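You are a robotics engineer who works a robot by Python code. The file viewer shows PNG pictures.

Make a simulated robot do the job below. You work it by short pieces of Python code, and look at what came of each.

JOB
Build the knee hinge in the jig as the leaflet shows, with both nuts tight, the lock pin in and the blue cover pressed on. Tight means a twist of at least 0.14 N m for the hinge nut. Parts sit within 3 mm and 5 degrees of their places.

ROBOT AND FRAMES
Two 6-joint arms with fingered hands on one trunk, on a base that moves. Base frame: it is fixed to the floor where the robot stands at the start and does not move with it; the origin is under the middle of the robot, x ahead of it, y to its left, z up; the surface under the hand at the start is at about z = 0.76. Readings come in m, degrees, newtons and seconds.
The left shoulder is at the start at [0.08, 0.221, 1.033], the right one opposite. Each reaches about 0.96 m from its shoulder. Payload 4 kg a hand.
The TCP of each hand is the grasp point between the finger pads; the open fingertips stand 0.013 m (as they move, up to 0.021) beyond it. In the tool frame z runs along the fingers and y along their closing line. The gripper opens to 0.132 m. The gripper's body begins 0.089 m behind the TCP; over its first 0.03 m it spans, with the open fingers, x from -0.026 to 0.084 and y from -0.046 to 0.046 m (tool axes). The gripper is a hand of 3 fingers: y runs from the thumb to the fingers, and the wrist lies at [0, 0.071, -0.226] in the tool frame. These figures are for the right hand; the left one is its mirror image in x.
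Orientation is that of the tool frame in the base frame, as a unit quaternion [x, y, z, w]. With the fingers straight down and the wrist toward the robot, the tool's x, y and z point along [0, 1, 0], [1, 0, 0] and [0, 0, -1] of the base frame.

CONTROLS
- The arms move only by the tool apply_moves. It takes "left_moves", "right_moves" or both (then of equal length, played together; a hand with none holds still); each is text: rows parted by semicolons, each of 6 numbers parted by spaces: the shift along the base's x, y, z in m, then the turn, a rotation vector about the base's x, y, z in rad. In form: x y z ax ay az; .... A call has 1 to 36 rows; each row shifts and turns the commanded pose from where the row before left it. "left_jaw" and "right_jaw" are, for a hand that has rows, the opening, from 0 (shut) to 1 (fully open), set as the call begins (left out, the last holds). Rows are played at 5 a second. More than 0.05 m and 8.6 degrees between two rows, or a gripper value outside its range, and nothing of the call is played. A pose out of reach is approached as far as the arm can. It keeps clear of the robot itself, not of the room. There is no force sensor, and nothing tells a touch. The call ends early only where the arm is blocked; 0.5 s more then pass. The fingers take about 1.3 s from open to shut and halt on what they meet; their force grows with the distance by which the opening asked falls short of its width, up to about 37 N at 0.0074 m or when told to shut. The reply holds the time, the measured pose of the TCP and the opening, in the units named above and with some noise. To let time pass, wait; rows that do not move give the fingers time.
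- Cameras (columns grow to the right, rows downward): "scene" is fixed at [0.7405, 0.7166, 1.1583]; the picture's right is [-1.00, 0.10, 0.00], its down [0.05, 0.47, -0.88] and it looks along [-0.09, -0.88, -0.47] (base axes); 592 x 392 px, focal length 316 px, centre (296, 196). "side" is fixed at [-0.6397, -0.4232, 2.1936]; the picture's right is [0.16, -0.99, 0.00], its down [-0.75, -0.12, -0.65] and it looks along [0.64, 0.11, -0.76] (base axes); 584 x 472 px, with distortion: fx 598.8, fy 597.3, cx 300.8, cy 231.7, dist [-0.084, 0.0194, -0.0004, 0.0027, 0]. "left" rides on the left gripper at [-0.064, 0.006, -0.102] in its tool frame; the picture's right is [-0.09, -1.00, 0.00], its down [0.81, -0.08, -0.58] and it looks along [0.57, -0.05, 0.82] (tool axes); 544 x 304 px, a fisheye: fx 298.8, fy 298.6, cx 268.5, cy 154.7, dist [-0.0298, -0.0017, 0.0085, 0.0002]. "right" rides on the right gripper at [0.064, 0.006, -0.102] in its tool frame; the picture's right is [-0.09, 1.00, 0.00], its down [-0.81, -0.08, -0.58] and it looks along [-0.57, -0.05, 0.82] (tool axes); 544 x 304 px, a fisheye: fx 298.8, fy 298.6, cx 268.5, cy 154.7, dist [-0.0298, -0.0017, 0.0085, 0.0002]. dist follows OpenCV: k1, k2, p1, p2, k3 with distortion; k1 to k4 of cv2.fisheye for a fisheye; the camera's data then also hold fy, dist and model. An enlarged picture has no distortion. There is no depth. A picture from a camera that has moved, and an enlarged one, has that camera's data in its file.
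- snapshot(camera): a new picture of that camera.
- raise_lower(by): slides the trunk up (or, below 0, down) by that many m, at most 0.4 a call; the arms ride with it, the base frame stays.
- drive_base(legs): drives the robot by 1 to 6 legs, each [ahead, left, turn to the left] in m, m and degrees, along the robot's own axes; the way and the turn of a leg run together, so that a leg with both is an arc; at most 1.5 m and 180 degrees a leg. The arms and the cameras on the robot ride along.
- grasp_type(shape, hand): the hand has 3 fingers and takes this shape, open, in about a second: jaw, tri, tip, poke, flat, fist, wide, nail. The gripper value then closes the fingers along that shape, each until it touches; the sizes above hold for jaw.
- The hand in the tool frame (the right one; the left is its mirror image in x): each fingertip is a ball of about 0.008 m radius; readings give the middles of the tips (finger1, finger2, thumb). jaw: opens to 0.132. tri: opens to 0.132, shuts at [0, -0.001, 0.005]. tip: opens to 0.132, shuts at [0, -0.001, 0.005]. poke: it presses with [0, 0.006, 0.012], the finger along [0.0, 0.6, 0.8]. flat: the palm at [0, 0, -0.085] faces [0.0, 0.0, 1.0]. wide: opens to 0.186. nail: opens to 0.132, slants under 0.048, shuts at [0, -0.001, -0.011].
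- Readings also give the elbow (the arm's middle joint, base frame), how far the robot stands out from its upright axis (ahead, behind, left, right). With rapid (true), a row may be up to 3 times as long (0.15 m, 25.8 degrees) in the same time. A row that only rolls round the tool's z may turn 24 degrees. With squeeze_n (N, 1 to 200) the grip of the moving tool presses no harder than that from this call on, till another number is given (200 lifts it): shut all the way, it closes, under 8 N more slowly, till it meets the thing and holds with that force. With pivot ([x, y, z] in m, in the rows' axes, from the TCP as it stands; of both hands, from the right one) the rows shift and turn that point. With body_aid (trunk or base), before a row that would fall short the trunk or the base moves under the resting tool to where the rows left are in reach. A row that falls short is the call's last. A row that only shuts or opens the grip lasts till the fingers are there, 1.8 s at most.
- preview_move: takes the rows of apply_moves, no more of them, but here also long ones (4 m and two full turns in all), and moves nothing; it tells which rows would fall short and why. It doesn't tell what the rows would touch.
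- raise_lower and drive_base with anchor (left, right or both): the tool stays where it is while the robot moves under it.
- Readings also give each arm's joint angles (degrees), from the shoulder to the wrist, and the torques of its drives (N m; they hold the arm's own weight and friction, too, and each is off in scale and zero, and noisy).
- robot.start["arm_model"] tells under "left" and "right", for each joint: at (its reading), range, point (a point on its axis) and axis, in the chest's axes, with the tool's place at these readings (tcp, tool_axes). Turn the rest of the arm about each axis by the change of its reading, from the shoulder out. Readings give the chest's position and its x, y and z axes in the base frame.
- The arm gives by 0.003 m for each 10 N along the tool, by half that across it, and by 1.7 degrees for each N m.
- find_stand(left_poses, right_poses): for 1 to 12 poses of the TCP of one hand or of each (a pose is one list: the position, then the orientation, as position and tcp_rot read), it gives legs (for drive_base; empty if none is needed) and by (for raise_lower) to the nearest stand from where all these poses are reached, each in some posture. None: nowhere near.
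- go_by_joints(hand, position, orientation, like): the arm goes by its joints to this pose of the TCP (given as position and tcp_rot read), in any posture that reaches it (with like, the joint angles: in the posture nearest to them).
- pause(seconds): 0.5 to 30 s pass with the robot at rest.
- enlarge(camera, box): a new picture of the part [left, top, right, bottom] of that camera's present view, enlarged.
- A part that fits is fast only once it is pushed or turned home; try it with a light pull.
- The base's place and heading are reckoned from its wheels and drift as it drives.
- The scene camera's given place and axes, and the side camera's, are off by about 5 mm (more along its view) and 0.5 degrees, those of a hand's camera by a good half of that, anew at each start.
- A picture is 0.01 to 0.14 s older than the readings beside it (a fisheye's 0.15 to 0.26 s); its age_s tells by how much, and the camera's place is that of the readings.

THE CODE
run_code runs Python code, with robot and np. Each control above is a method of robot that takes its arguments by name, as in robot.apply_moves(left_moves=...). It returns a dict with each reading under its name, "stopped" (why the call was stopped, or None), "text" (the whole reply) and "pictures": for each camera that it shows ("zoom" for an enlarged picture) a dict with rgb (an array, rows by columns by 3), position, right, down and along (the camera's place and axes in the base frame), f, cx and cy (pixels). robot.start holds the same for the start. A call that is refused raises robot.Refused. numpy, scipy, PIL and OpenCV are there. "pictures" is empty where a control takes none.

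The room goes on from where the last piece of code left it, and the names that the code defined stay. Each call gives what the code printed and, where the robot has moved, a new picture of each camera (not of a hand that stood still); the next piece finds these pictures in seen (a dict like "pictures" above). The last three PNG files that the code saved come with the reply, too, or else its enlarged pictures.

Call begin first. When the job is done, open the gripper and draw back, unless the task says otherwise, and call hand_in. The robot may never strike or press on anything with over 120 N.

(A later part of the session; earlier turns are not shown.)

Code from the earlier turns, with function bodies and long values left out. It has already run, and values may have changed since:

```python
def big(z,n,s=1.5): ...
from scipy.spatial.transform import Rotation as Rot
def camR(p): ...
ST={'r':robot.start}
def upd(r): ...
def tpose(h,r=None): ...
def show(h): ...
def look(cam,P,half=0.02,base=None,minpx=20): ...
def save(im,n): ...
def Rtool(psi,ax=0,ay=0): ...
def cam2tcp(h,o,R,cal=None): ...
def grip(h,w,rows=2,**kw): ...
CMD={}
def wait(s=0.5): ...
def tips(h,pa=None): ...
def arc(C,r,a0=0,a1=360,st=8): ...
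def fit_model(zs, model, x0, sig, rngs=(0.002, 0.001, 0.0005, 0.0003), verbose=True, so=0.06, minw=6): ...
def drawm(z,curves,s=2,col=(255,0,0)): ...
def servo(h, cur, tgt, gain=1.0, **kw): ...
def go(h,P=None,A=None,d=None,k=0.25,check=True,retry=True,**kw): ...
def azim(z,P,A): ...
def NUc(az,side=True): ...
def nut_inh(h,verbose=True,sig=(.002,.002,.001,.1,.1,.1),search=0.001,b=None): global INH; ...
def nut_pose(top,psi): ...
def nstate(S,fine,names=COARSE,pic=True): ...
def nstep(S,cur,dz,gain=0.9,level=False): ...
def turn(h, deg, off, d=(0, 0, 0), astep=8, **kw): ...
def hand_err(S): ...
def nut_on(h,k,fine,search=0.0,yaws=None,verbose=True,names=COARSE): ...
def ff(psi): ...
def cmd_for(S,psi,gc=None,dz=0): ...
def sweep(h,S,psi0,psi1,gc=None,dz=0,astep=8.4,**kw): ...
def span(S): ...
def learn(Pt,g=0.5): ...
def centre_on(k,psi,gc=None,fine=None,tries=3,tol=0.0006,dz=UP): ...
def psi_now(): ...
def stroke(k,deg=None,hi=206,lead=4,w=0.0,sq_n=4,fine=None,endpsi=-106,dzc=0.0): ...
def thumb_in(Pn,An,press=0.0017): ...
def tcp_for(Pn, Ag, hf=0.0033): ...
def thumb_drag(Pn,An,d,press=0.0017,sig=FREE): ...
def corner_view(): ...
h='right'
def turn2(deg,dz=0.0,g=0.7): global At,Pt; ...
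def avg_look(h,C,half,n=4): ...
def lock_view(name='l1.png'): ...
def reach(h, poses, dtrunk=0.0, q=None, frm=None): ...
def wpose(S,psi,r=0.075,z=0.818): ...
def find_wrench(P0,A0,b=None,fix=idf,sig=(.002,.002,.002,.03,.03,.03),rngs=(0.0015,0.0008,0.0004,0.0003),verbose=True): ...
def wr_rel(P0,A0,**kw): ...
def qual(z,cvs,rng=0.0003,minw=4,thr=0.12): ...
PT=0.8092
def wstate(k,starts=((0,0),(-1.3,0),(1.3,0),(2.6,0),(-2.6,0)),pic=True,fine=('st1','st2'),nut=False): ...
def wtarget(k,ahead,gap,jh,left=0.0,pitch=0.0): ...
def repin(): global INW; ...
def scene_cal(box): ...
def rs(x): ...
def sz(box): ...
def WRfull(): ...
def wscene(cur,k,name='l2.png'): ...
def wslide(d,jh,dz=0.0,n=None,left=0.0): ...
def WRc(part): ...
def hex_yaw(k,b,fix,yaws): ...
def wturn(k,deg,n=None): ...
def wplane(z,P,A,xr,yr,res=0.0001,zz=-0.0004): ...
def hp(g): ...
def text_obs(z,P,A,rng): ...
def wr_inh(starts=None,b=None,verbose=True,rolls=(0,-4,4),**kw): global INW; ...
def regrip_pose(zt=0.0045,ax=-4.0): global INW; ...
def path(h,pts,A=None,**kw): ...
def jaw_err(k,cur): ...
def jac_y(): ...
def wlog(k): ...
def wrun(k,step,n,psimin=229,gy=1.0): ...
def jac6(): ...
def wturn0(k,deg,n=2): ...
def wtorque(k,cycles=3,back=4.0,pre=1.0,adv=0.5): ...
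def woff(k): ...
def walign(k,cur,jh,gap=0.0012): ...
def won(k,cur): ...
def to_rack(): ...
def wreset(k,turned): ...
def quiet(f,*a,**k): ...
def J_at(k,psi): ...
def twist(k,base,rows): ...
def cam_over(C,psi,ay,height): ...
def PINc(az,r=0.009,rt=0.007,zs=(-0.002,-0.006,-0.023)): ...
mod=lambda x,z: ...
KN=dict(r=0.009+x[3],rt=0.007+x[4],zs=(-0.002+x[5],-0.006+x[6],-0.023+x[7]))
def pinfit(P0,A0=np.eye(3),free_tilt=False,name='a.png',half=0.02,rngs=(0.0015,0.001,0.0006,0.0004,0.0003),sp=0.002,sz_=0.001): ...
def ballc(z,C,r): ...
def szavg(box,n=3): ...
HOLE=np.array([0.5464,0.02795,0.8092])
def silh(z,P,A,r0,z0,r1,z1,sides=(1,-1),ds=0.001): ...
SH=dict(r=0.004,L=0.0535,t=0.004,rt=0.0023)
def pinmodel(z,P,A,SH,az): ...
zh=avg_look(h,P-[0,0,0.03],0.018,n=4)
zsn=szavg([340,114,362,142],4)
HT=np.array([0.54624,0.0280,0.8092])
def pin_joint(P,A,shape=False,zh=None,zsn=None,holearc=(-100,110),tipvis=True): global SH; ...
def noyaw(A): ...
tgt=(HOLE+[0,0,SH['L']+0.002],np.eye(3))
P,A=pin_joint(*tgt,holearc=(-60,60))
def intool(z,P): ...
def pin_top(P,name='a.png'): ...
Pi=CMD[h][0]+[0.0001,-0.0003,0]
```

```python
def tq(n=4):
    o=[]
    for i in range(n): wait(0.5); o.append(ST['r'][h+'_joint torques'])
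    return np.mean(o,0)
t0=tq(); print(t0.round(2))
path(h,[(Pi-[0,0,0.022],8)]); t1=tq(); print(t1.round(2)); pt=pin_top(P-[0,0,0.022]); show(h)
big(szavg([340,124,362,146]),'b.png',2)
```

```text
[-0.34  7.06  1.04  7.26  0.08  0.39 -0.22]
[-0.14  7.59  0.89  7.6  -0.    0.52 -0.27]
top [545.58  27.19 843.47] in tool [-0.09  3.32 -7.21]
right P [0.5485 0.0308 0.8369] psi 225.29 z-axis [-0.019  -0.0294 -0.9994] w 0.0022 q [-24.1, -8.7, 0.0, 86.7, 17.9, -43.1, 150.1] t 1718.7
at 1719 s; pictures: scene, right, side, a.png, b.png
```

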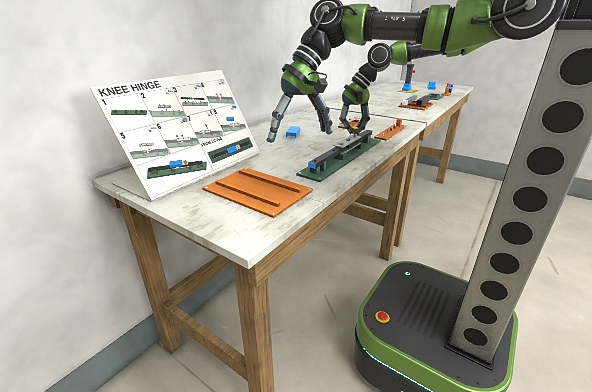

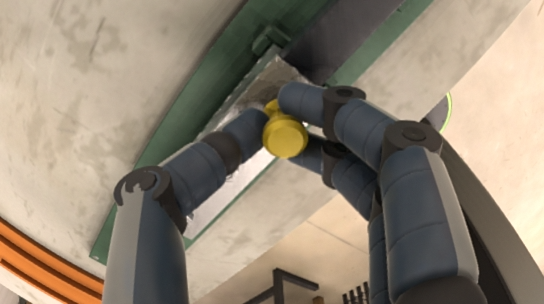

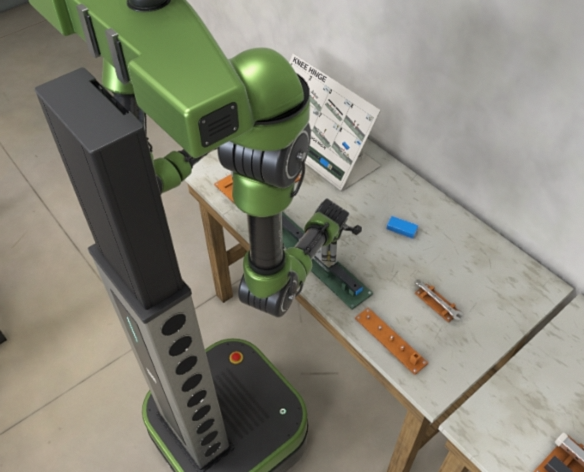

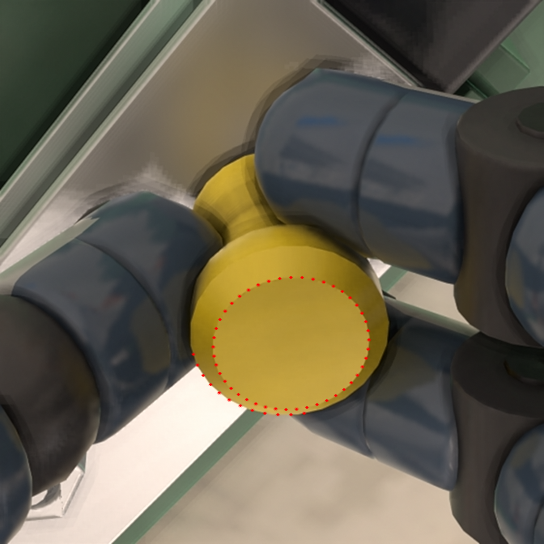

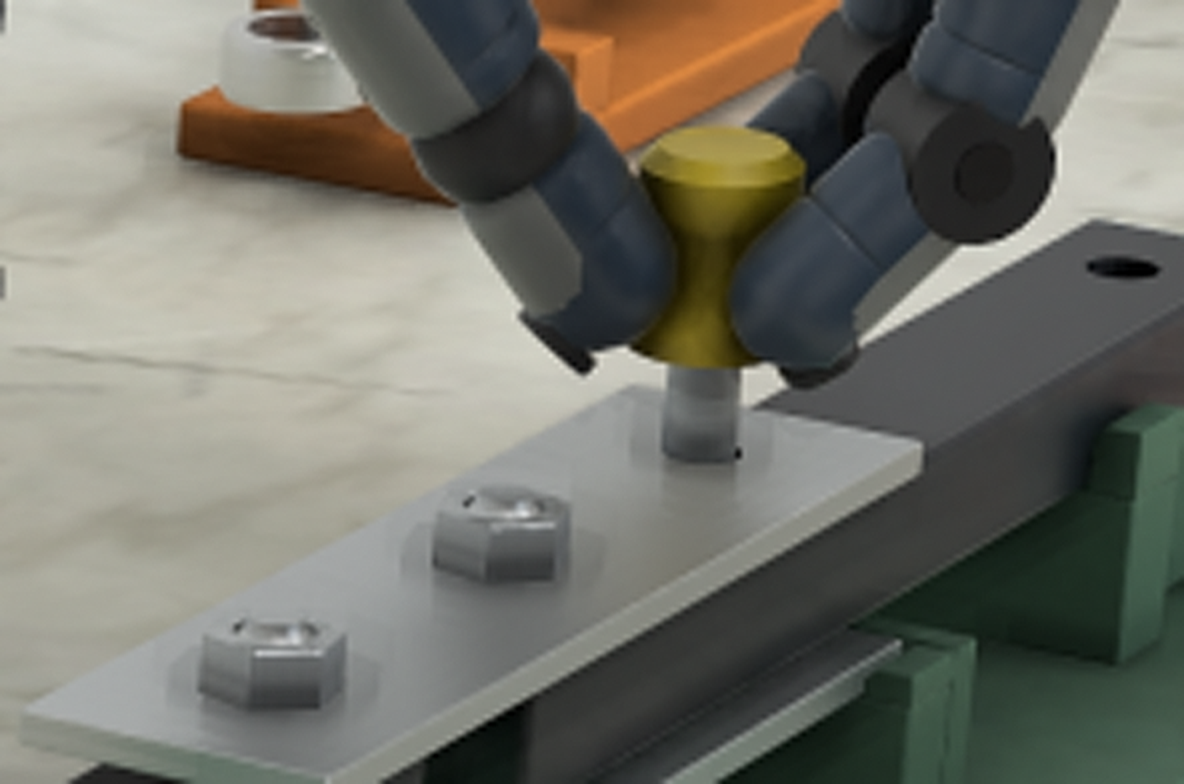

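```python
def force(dt):
    J=jac6(); w=np.array([1,1,1,1,2,2,2.]); return np.linalg.lstsq(J[:,:3]*w[:,None],dt*w,rcond=None)[0]
print('F',force(t1-t0).round(1))
Pi=Pi+[-0.0003,0,0]
path(h,[(Pi-[0,0,0.030],8)]); t2=tq(); print(t2.round(2),'F',force(t2-t0).round(1)); pt=pin_top(P-[0,0,0.030]); show(h)
big(szavg([340,126,362,146]),'b.png',2)
```

```text
F [ 0.6 -0.2 -0.6]
[-0.38  6.38  1.03  6.82  0.18  0.09 -0.1 ] F [-0.7  0.9  0. ]
top [544.93  28.32 834.74] in tool [-0.22  3.25 -7.11]
right P [0.5467 0.0314 0.8285] psi 225.29 z-axis [-0.019  -0.0294 -0.9994] w 0.0022 q [-24.2, -8.4, 0.0, 84.8, 18.4, -41.5, 149.4] t 1722.7
at 1723 s; pictures: scene, right, side, a.png, b.png
```

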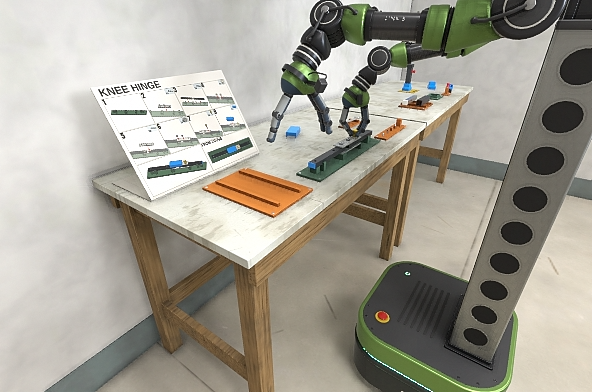

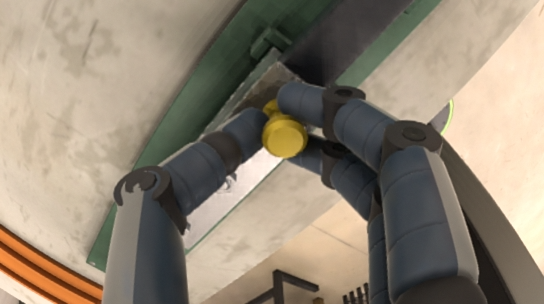

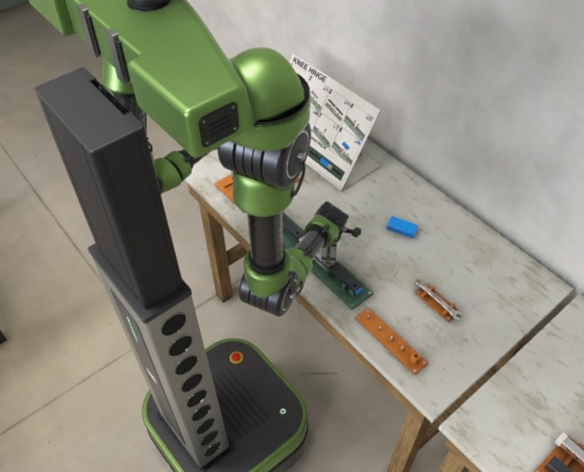

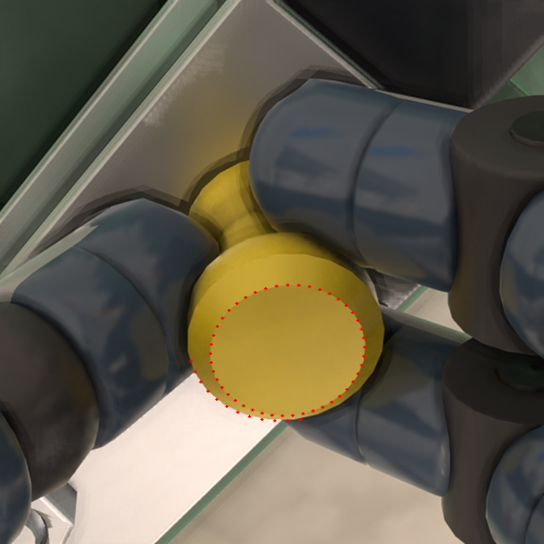

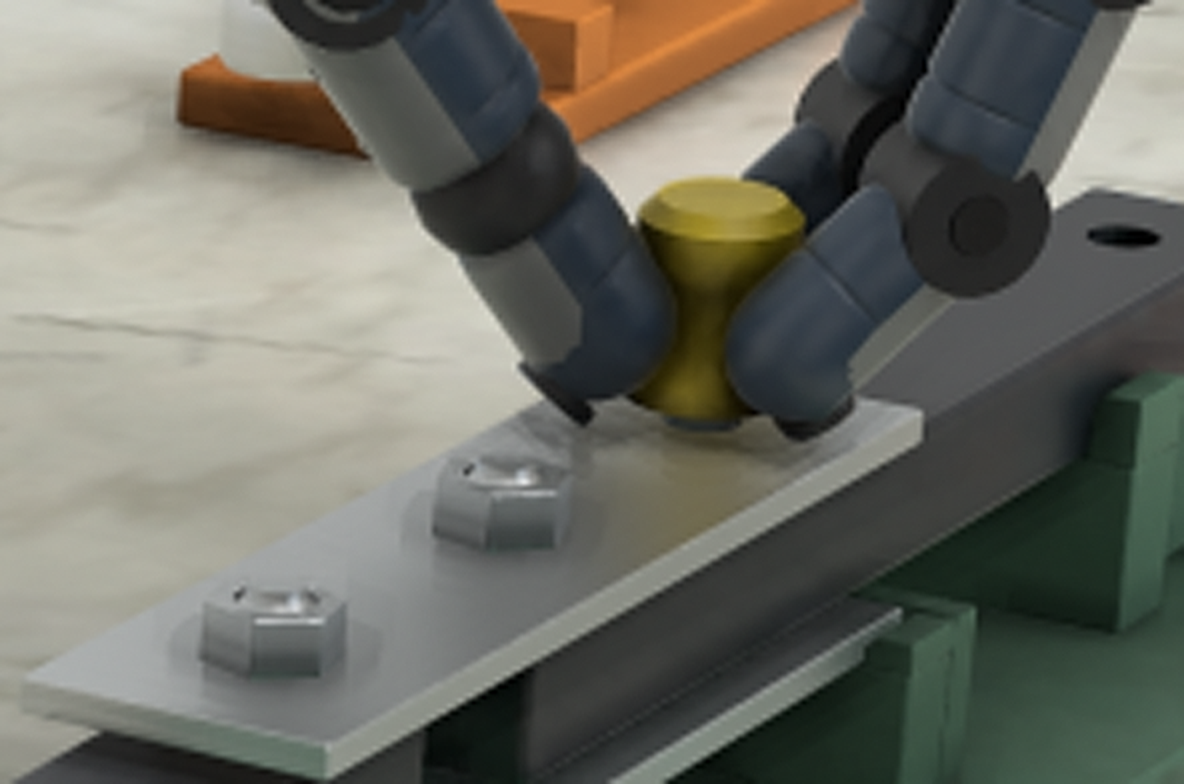

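```python
grip(h,0.024,rows=4,squeeze_n=5); wait(0.5); show(h)
z1=szavg([340,126,362,146])
path(h,[(Pi+[0,0,0.0],6)]); wait(0.5)
z2=szavg([340,126,362,146]); 
Pk=np.array([0.5463,0.028,PT+0.0221])
def knob_scene(z,Pk,name=None):
    az=azim(z,Pk,np.eye(3)); cvk=[arc((0,0,0),KN['rt'],az+120,az+241,10),arc((0,0,KN['zs'][0]),KN['r'],az-50,az+51,10)]+silh(z,Pk,np.eye(3),KN['r'],-0.0025,KN['r'],-0.0055,ds=0.0005)
    mod=lambda x,z:[(p+Pk+z['right']*x[0]+[0,0,x[1]],t) for p,t in cvk]
    x,sd=fit_model([z],mod,[-0.0007,0],[0.002,0.003],(0.002,0.001,0.0005,0.0003),minw=3,verbose=False); print('knob: right, up',(x*1e3).round(2))
    if name: save(drawm(z,mod(x,z),2),name)
    return x
knob_scene(z2,Pk,'b.png'); big(z1,'a.png',1.5)
```

```text
right P [0.5464 0.0313 0.8285] psi 225.29 z-axis [-0.019  -0.0294 -0.9994] w 0.0228 q [-24.2, -8.4, 0.0, 84.9, 18.4, -41.5, 149.4] t 1725.0
knob: right, up [-1.05 -0.06]
at 1727 s; pictures: scene, right, side, b.png, a.png
```

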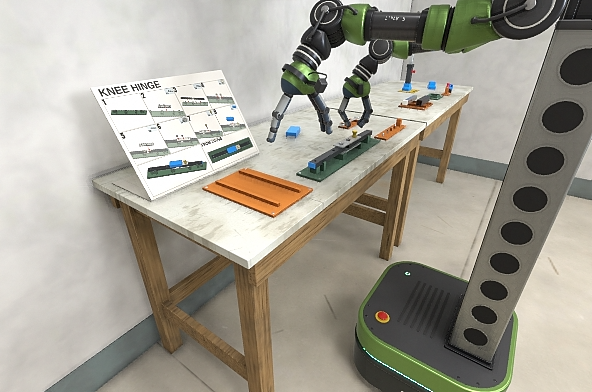

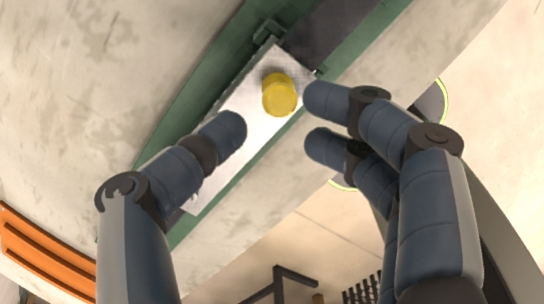

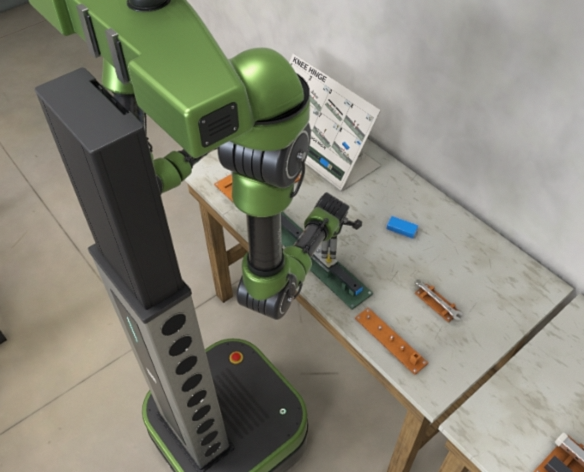

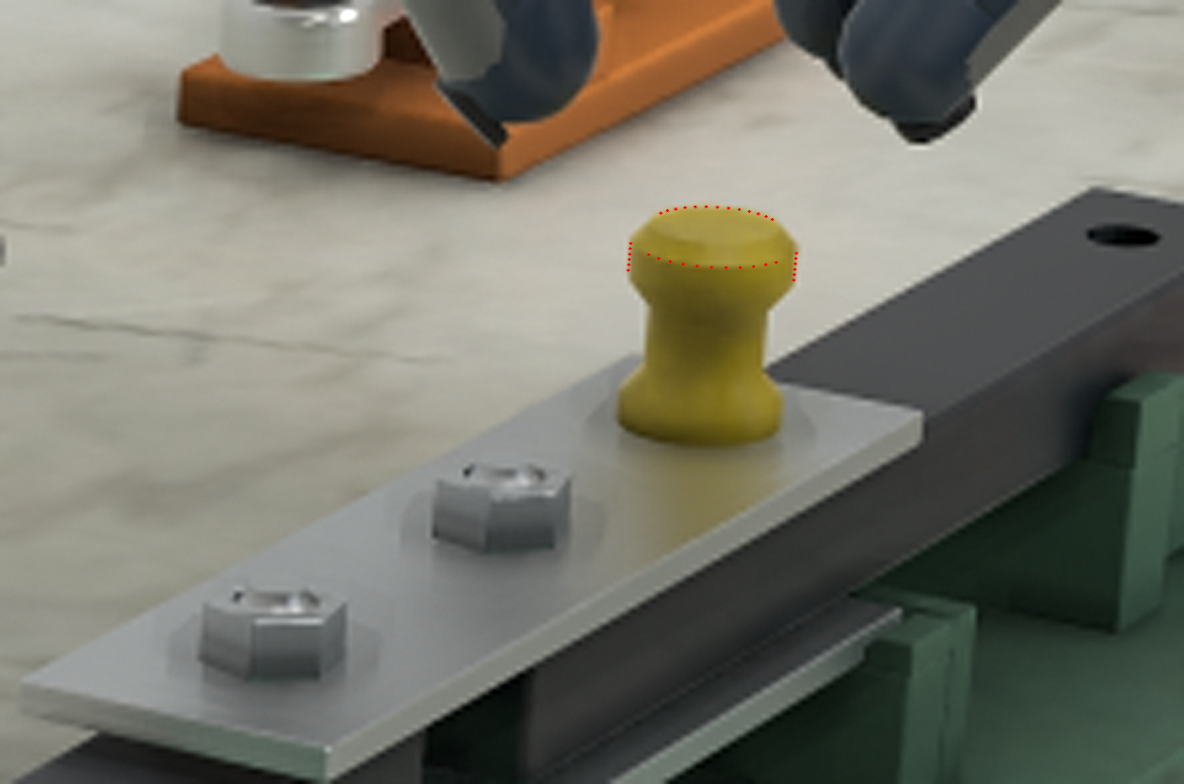

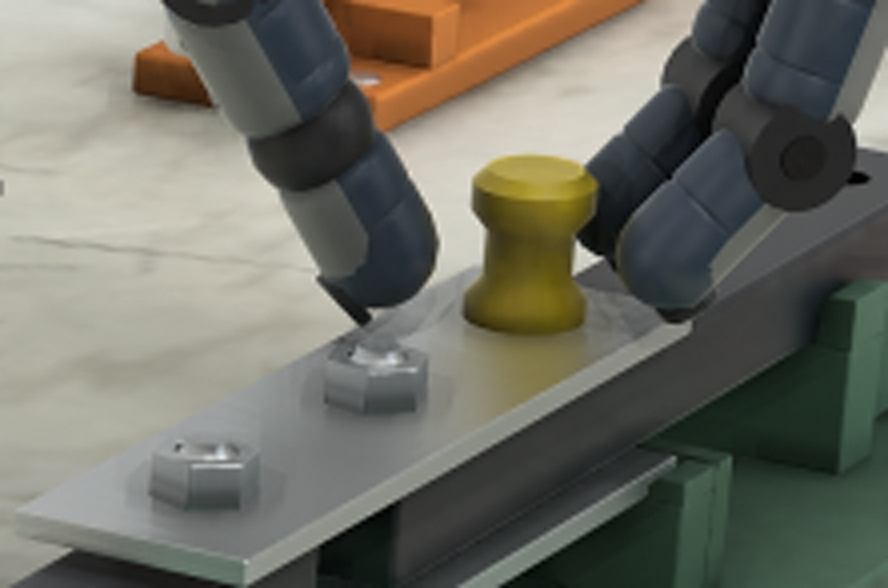

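```python
go(h,CMD[h][0]+[0,0,0.02],CMD[h][1])
upd(robot.grasp_type(shape='poke',hand=h)); wait(0.5); print(np.array(ST['r'][h+'_fingertips'])*1e3); show(h)
Apk=Rtool(-135,0)
Ppk=Pk-Apk@[0,0.006,0.012]
go(h,Ppk+[0,0,0.010],Apk); wait(0.5); show(h); print(tips(h))
big(szavg([336,116,366,146]),'b.png',2)
```

```text
[[ 12.7  15.  -23.1]
 [-11.1  14.9 -22. ]
 [  0.   27.3 -14.3]]
right P [0.5467 0.0323 0.8793] psi 225.13 z-axis [-0.019  -0.0294 -0.9994] w 0.0001 q [-24.3, -10.5, 0.0, 95.6, 15.8, -49.8, 153.1] t 1730.0
right P [0.5511 0.0323 0.8547] psi 224.89 z-axis [ 0.  0. -1.] w 0.0001 q [-23.5, -10.0, 0.0, 90.5, 19.1, -44.1, 149.8] t 1731.3
[[0.5494 0.0127 0.8778]
 [0.5327 0.0296 0.8767]
 [0.5318 0.013  0.869 ]]
at 1731 s; pictures: scene, right, side, b.png
```

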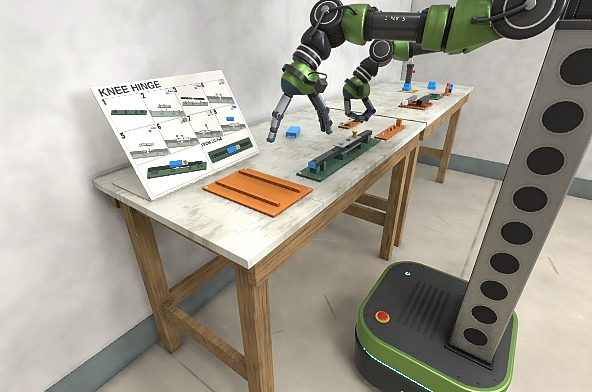

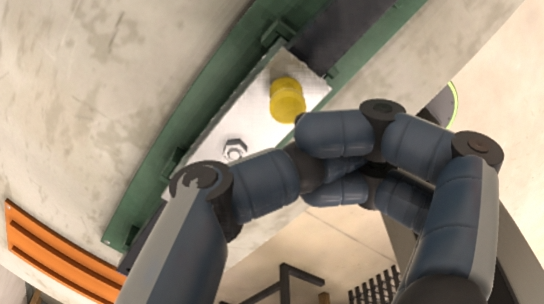

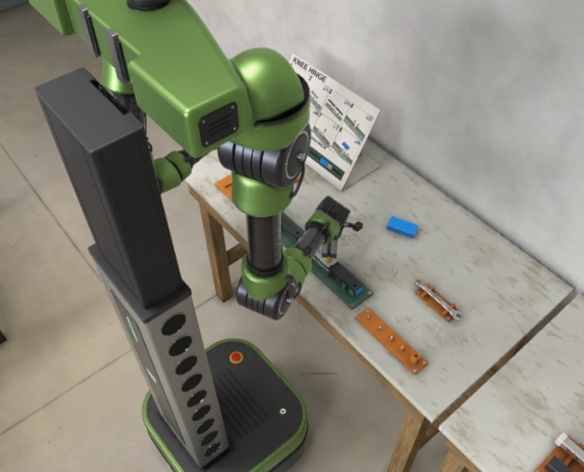

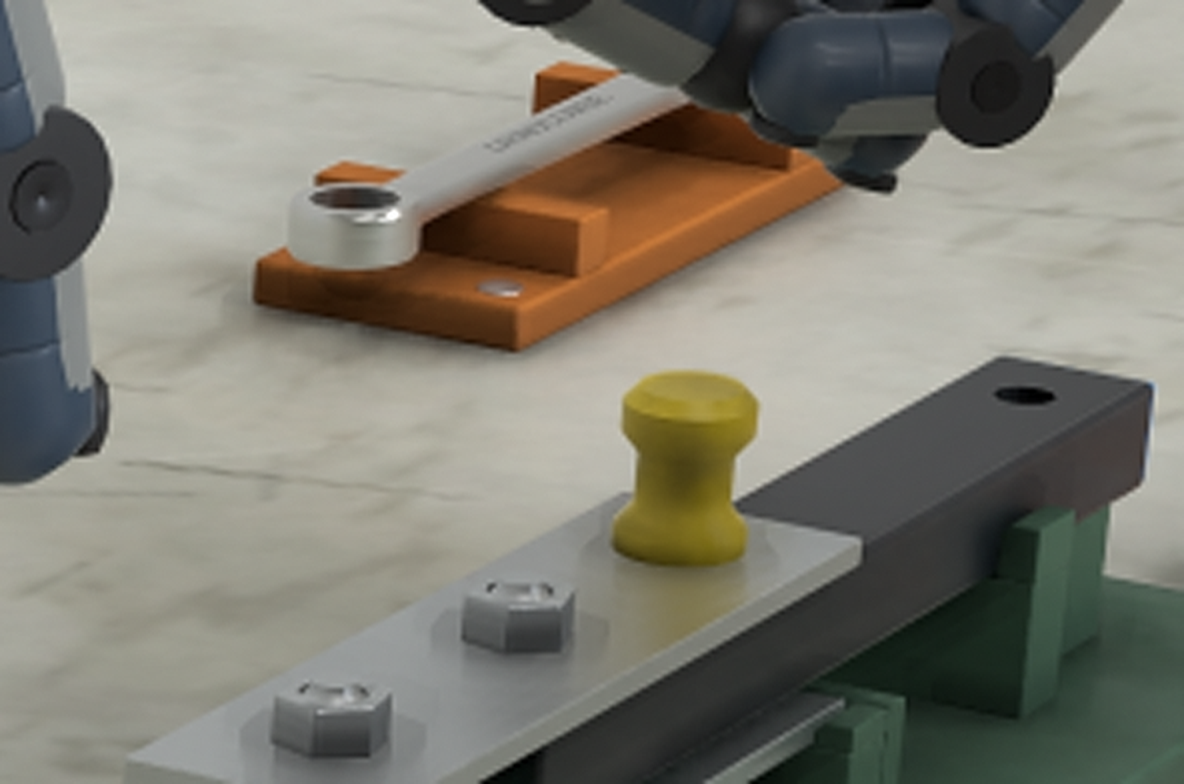

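```python
go(h,CMD[h][0]+[0,0,0.02],Apk)
grip(h,0.132,rows=6,squeeze_n=200); wait(1.0); print(np.array(ST['r'][h+'_fingertips'])*1e3); show(h); print(ST['r']['right_shape'])
big(szavg([330,104,372,146]),'b.png',2)
```

```text
[[ 12.7  15.  -23.1]
 [-11.1  14.9 -22. ]
 [  0.   27.3 -14.3]]
right P [0.549  0.0324 0.8742] psi 224.89 z-axis [ 0.  0. -1.] w 0.0001 q [-23.5, -10.8, 0.0, 94.7, 18.0, -47.2, 151.3] t 1734.3
poke
at 1734 s; pictures: scene, right, side, b.png
```

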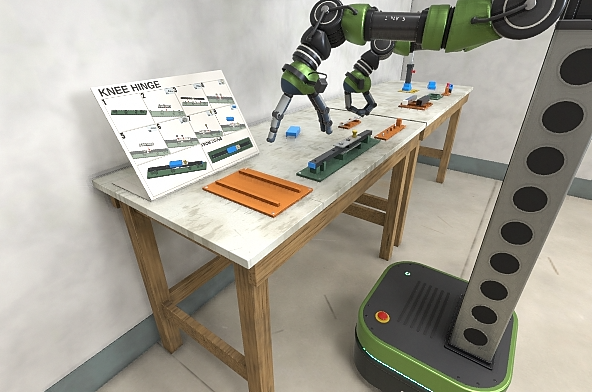

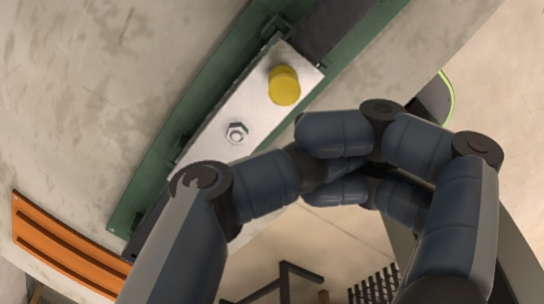

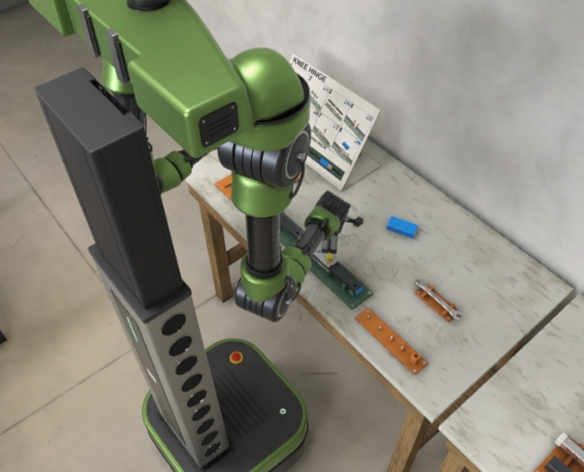

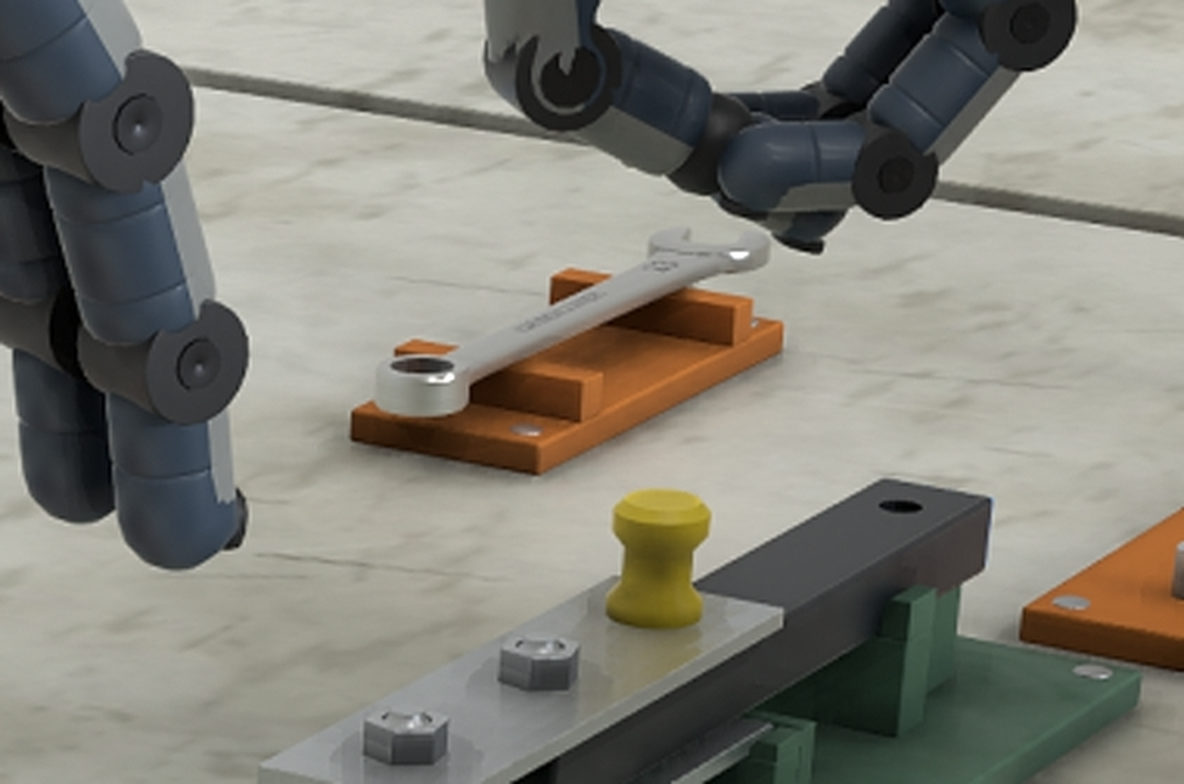

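```python
r=upd(robot.grasp_type(shape='jaw',hand=h)); print(r['text'][:600]); wait(1.0); print(np.array(ST['r'][h+'_fingertips'])*1e3); show(h)
```

```text
time: 1735.2
left_position: [0.6535, -0.0117, 0.9306]
left_tcp_rot: [0.837, -0.547, 0.002, 0.001]
left_width: 0.1317
left_shape: jaw
left_fingertips: [[-0.0121, 0.0736, 0.0048], [0.0116, 0.0737, 0.0047], [0.0, -0.0749, 0.0045]]
left_joint angles: [11.8, -19.2, 0.0, 111.3, -33.2, -68.4, -121.5]
left_joint torques: [3.34, 2.1, 0.8, 9.69, -0.76, 0.33, -0.3]
left_elbow: [0.2866, 0.1219, 1.1826]
right_position: [0.4356, -0.3358, 0.8742]
right_tcp_rot: [0.731, -0.683, 0.0, 0.0]
right_width: 0.1318
right_shape: jaw
right_fingertips: [[0.0121, 0.072, 0.0064], [-0.0124, 0.0726, 0.0063], [0.0004, -0.067
[[ 12.4  74.3   5.5]
 [-11.5  72.8   5. ]
 [ -0.1 -74.8   4. ]]
right P [0.549  0.0324 0.8742] psi 224.89 z-axis [ 0.  0. -1.] w 0.1317 q [-23.5, -10.8, 0.0, 94.7, 18.0, -47.2, 151.3] t 1736.2
at 1736 s; pictures: scene, right, side
```

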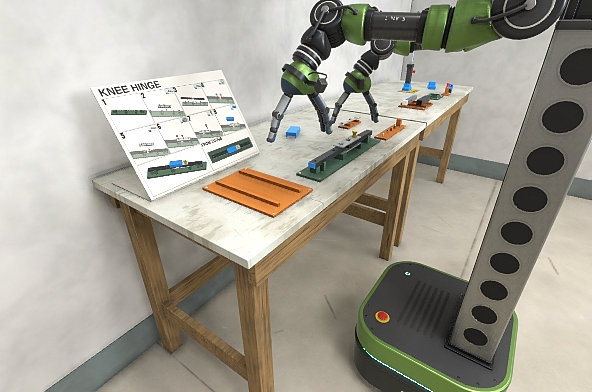

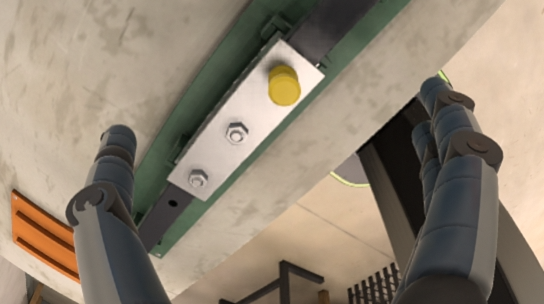

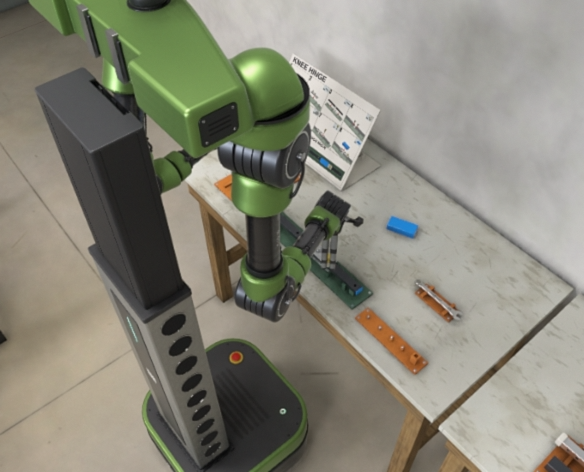

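```python
r=upd(robot.grasp_type(shape='poke',hand=h)); print(np.array(ST['r'][h+'_fingertips'])*1e3); wait(1.0); print(np.array(ST['r'][h+'_fingertips'])*1e3); show(h)
big(szavg([330,104,372,146]),'b.png',2)
```

```text
[[ 11.5  12.7 -20.5]
 [-11.9  14.1 -20.5]
 [  0.1  26.3 -11.8]]
[[ 12.2  13.3 -21.7]
 [-11.6  15.3 -21.6]
 [  0.3  26.4 -12.9]]
right P [0.5491 0.0323 0.8742] psi 224.89 z-axis [ 0.  0. -1.] w 0.0001 q [-23.5, -10.8, 0.0, 94.7, 18.0, -47.2, 151.3] t 1738.8
at 1739 s; pictures: scene, right, side, b.png
```

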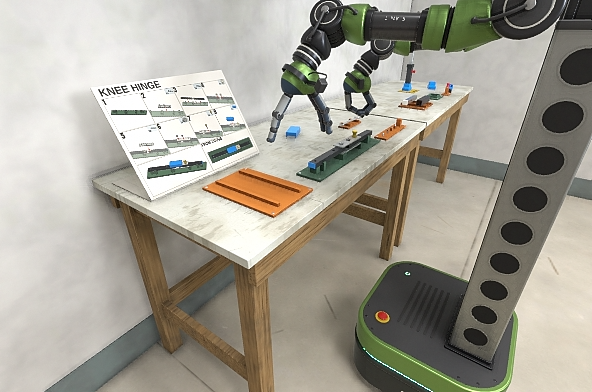

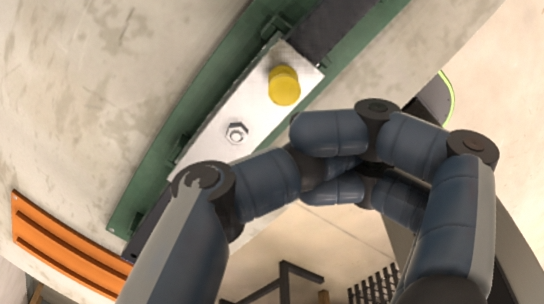

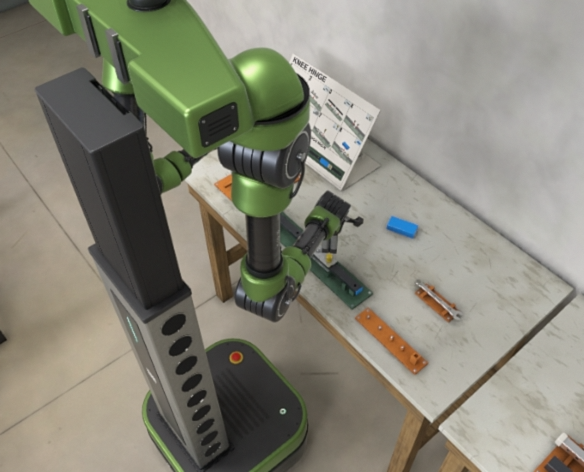

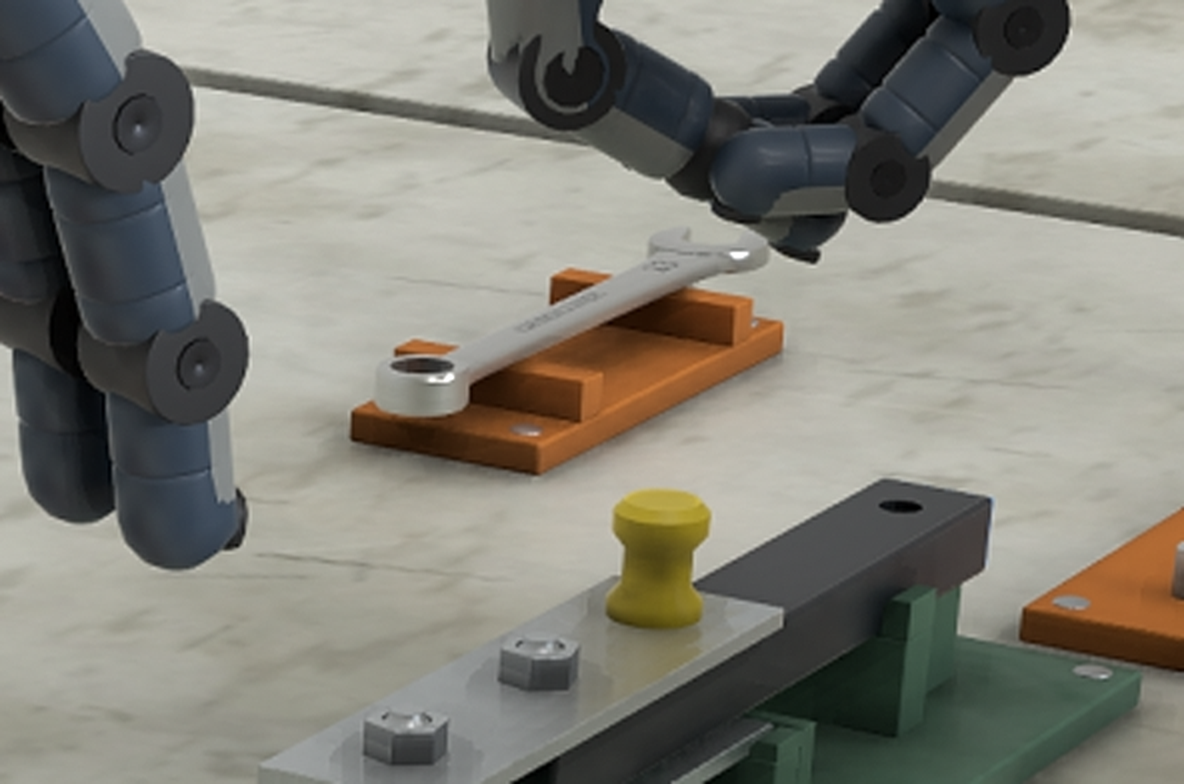

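```python
upd(robot.grasp_type(shape='jaw',hand=h)); wait(0.5)
grip(h,0.020,rows=7,squeeze_n=200); wait(0.5); tp=np.array(ST['r'][h+'_fingertips']); print(tp*1e3)
Ppk=Pk+[0,0,0.0105]-Apk@[0,tp[2,1]+0.001,0.004]
go(h,Ppk+[0,0,0.012],Apk); go(h,Ppk+[0,0,0.003],Apk); wait(0.5); show(h); print(tips(h))
big(szavg([340,122,366,144]),'b.png',2); z=look(h,Pk,0.02); big(z,'a.png',1.5)
```

```text
[[ 12.2  17.4   4.7]
 [-11.6  17.1   5. ]
 [  0.3 -19.4   4. ]]
right P [0.533  0.0143 0.8487] psi 224.89 z-axis [ 0.  0. -1.] w 0.0189 q [-21.6, -13.3, 0.0, 92.6, 21.0, -43.6, 146.7] t 1746.2
[[ 0.5293 -0.0067  0.844 ]
 [ 0.5127  0.0104  0.8437]
 [ 0.5469  0.0277  0.8447]]
at 1746 s; pictures: scene, right, side, b.png, a.png
```

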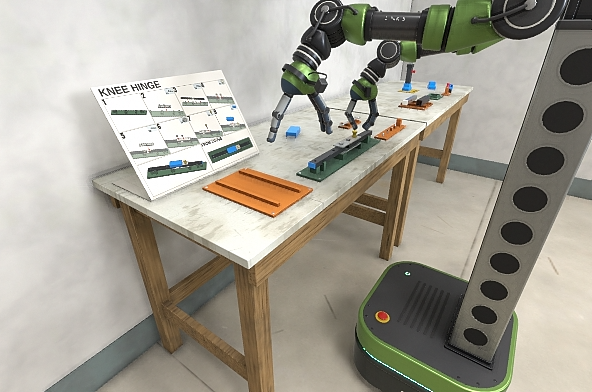

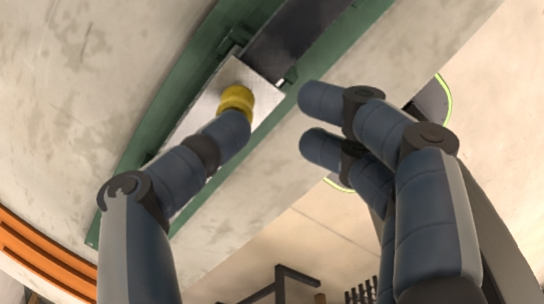

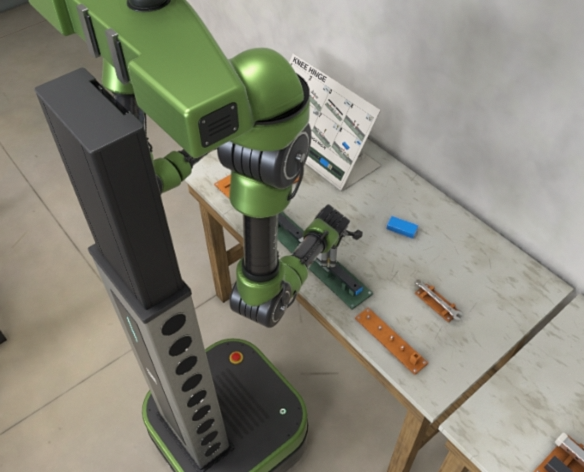

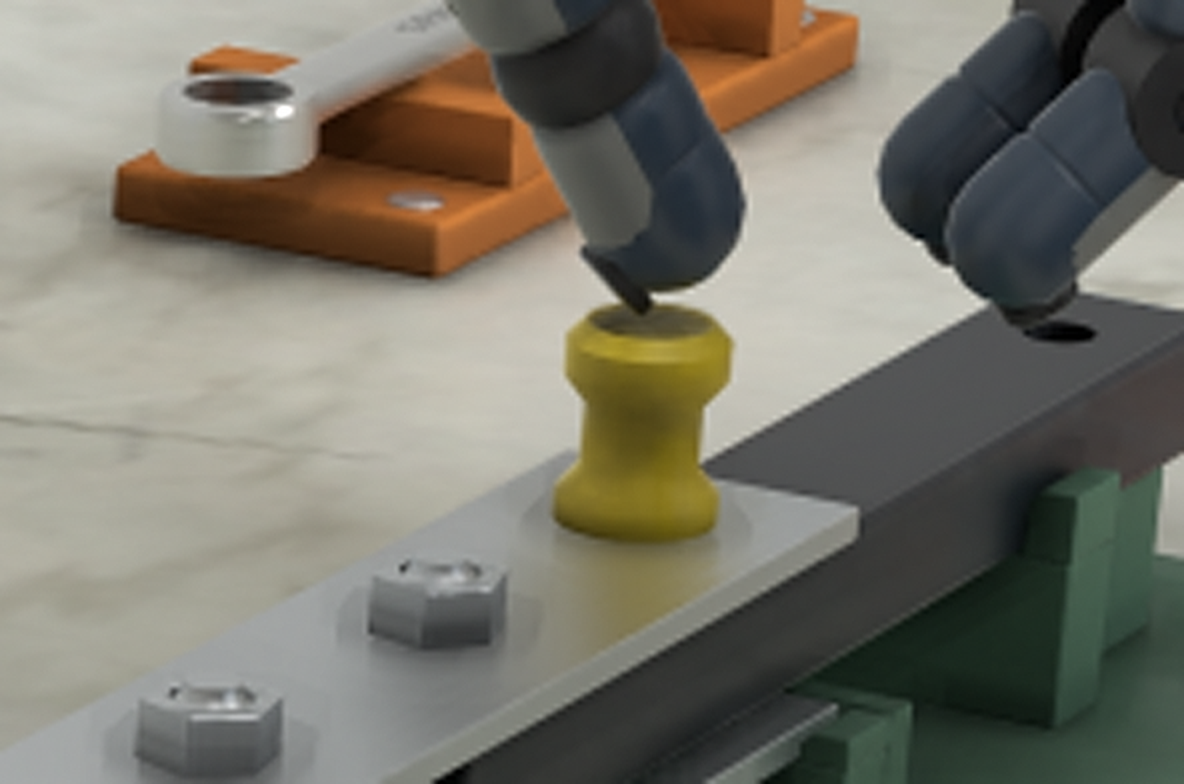

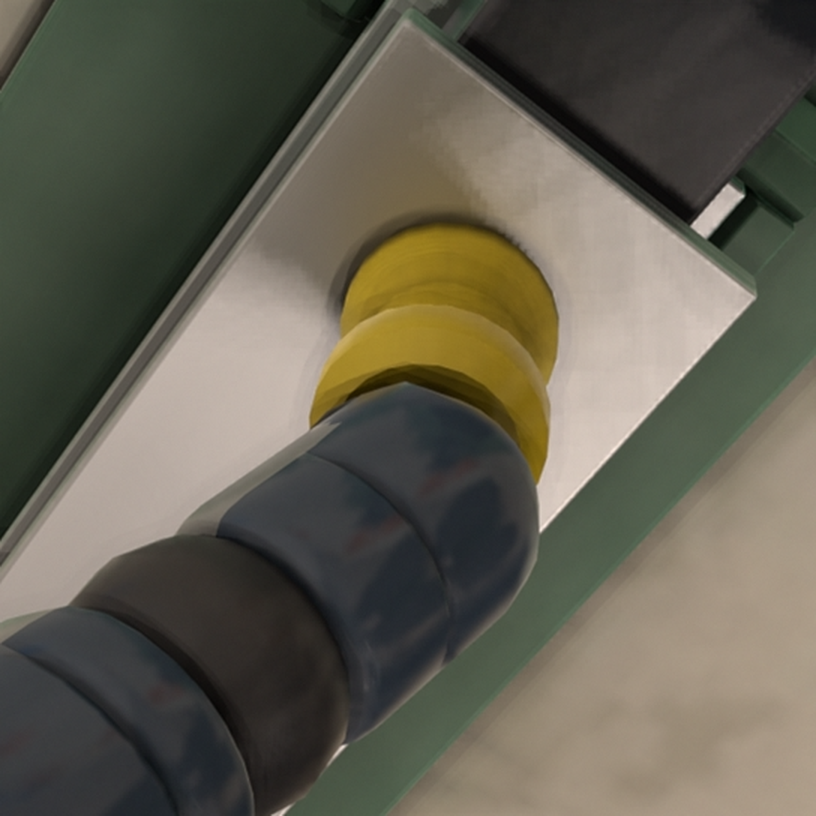

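```python
P1=CMD[h][0].copy(); path(h,[(P1-[0,0,0.0005],1)]); t0=tq(3)
for dz in (0.0035,0.0055):
    path(h,[(P1-[0,0,dz],3)]); t1=tq(3); print(dz,'F',force(t1-t0).round(1),(np.array(ST['r'][h+'_fingertips'])[2]*1e3),tpose(h)[0])
z1=szavg([340,122,366,144]); big(z1,'a.png',2)
path(h,[(P1+[0,0,0.03],6)]); wait(0.5)
knob_scene(szavg([340,126,362,146]),Pk,'b.png')
```

```text
0.0035 F [1.2 0.1 4.8] [  0.2 -19.8   3.8] [0.5325 0.0145 0.8461]
0.0055 F [ 0.9 -1.2  8.3] [ -0.1 -19.1   3.5] [0.533  0.0145 0.8462]
knob: right, up [-1.21 -0.01]
at 1755 s; pictures: scene, right, side, a.png, b.png
```

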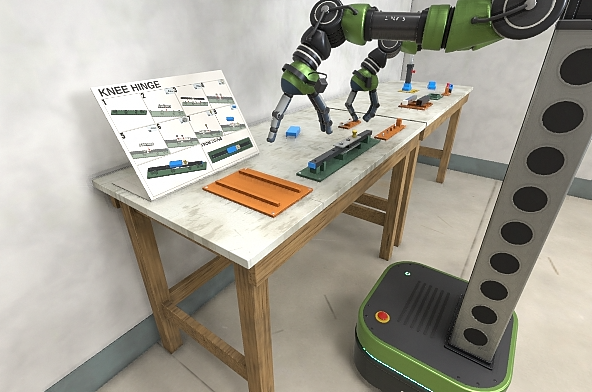

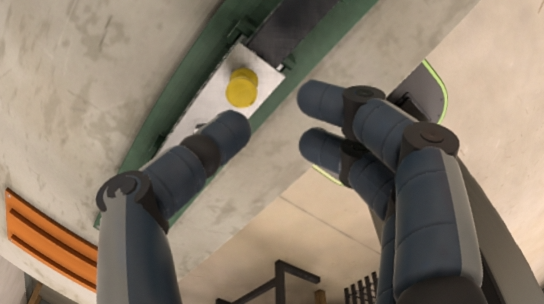

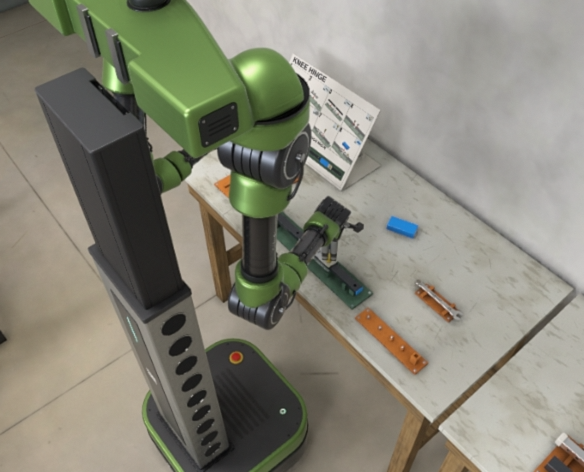

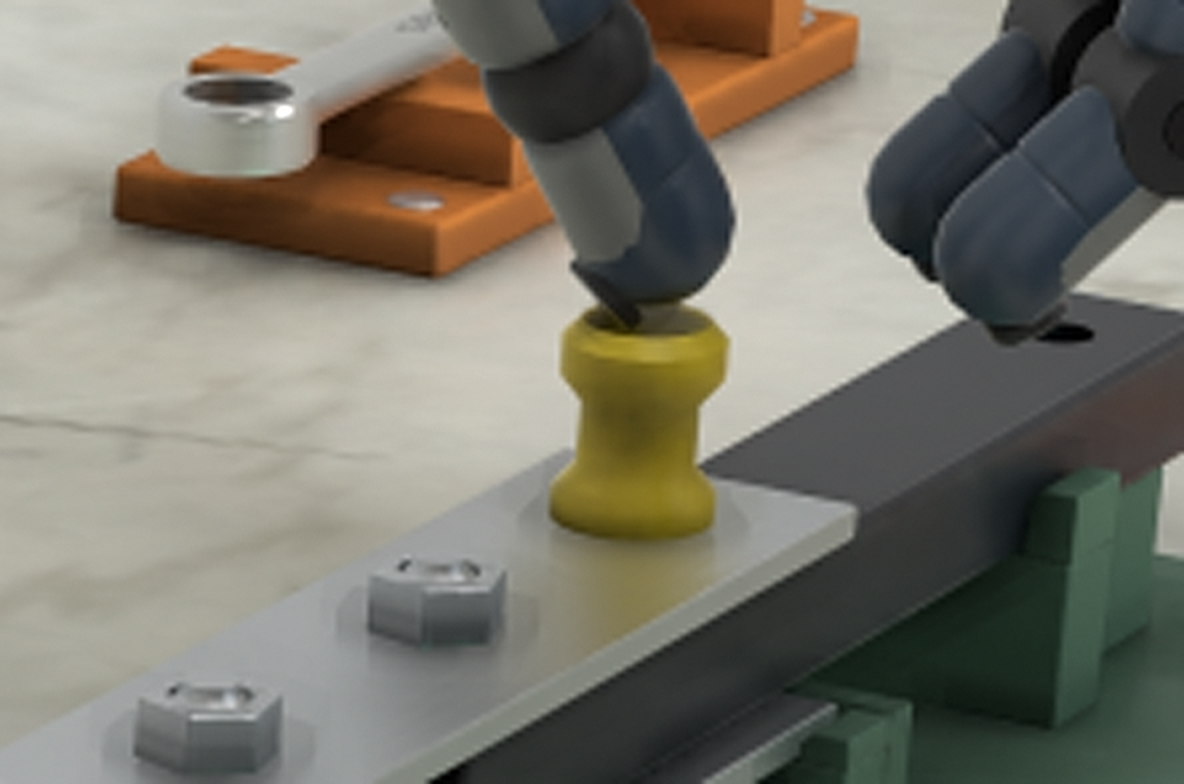

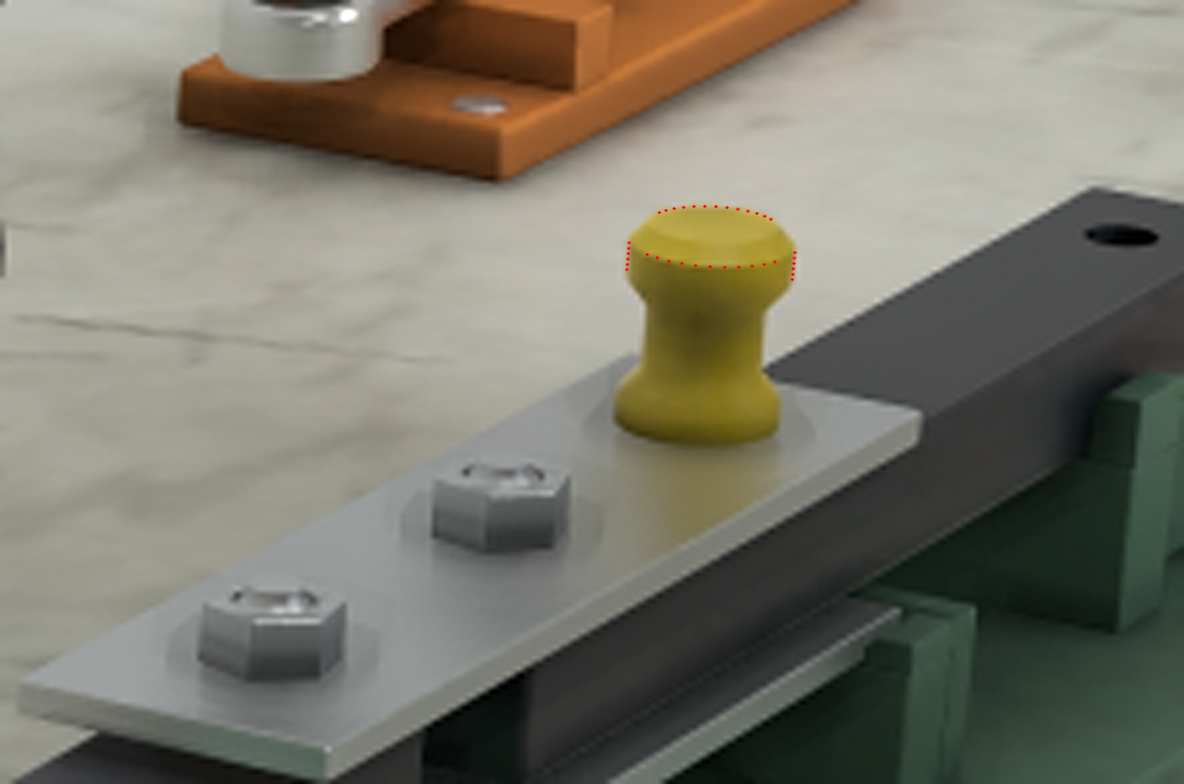

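```python
z=szavg([196,108,244,140],4); big(z,'a.png',2)
z=szavg([200,134,260,174],4); big(z,'b.png',2)
z=szavg([280,122,306,142],4); big(z,'c.png',2)
```

```text
at 1755 s; pictures: a.png, b.png, c.png
```

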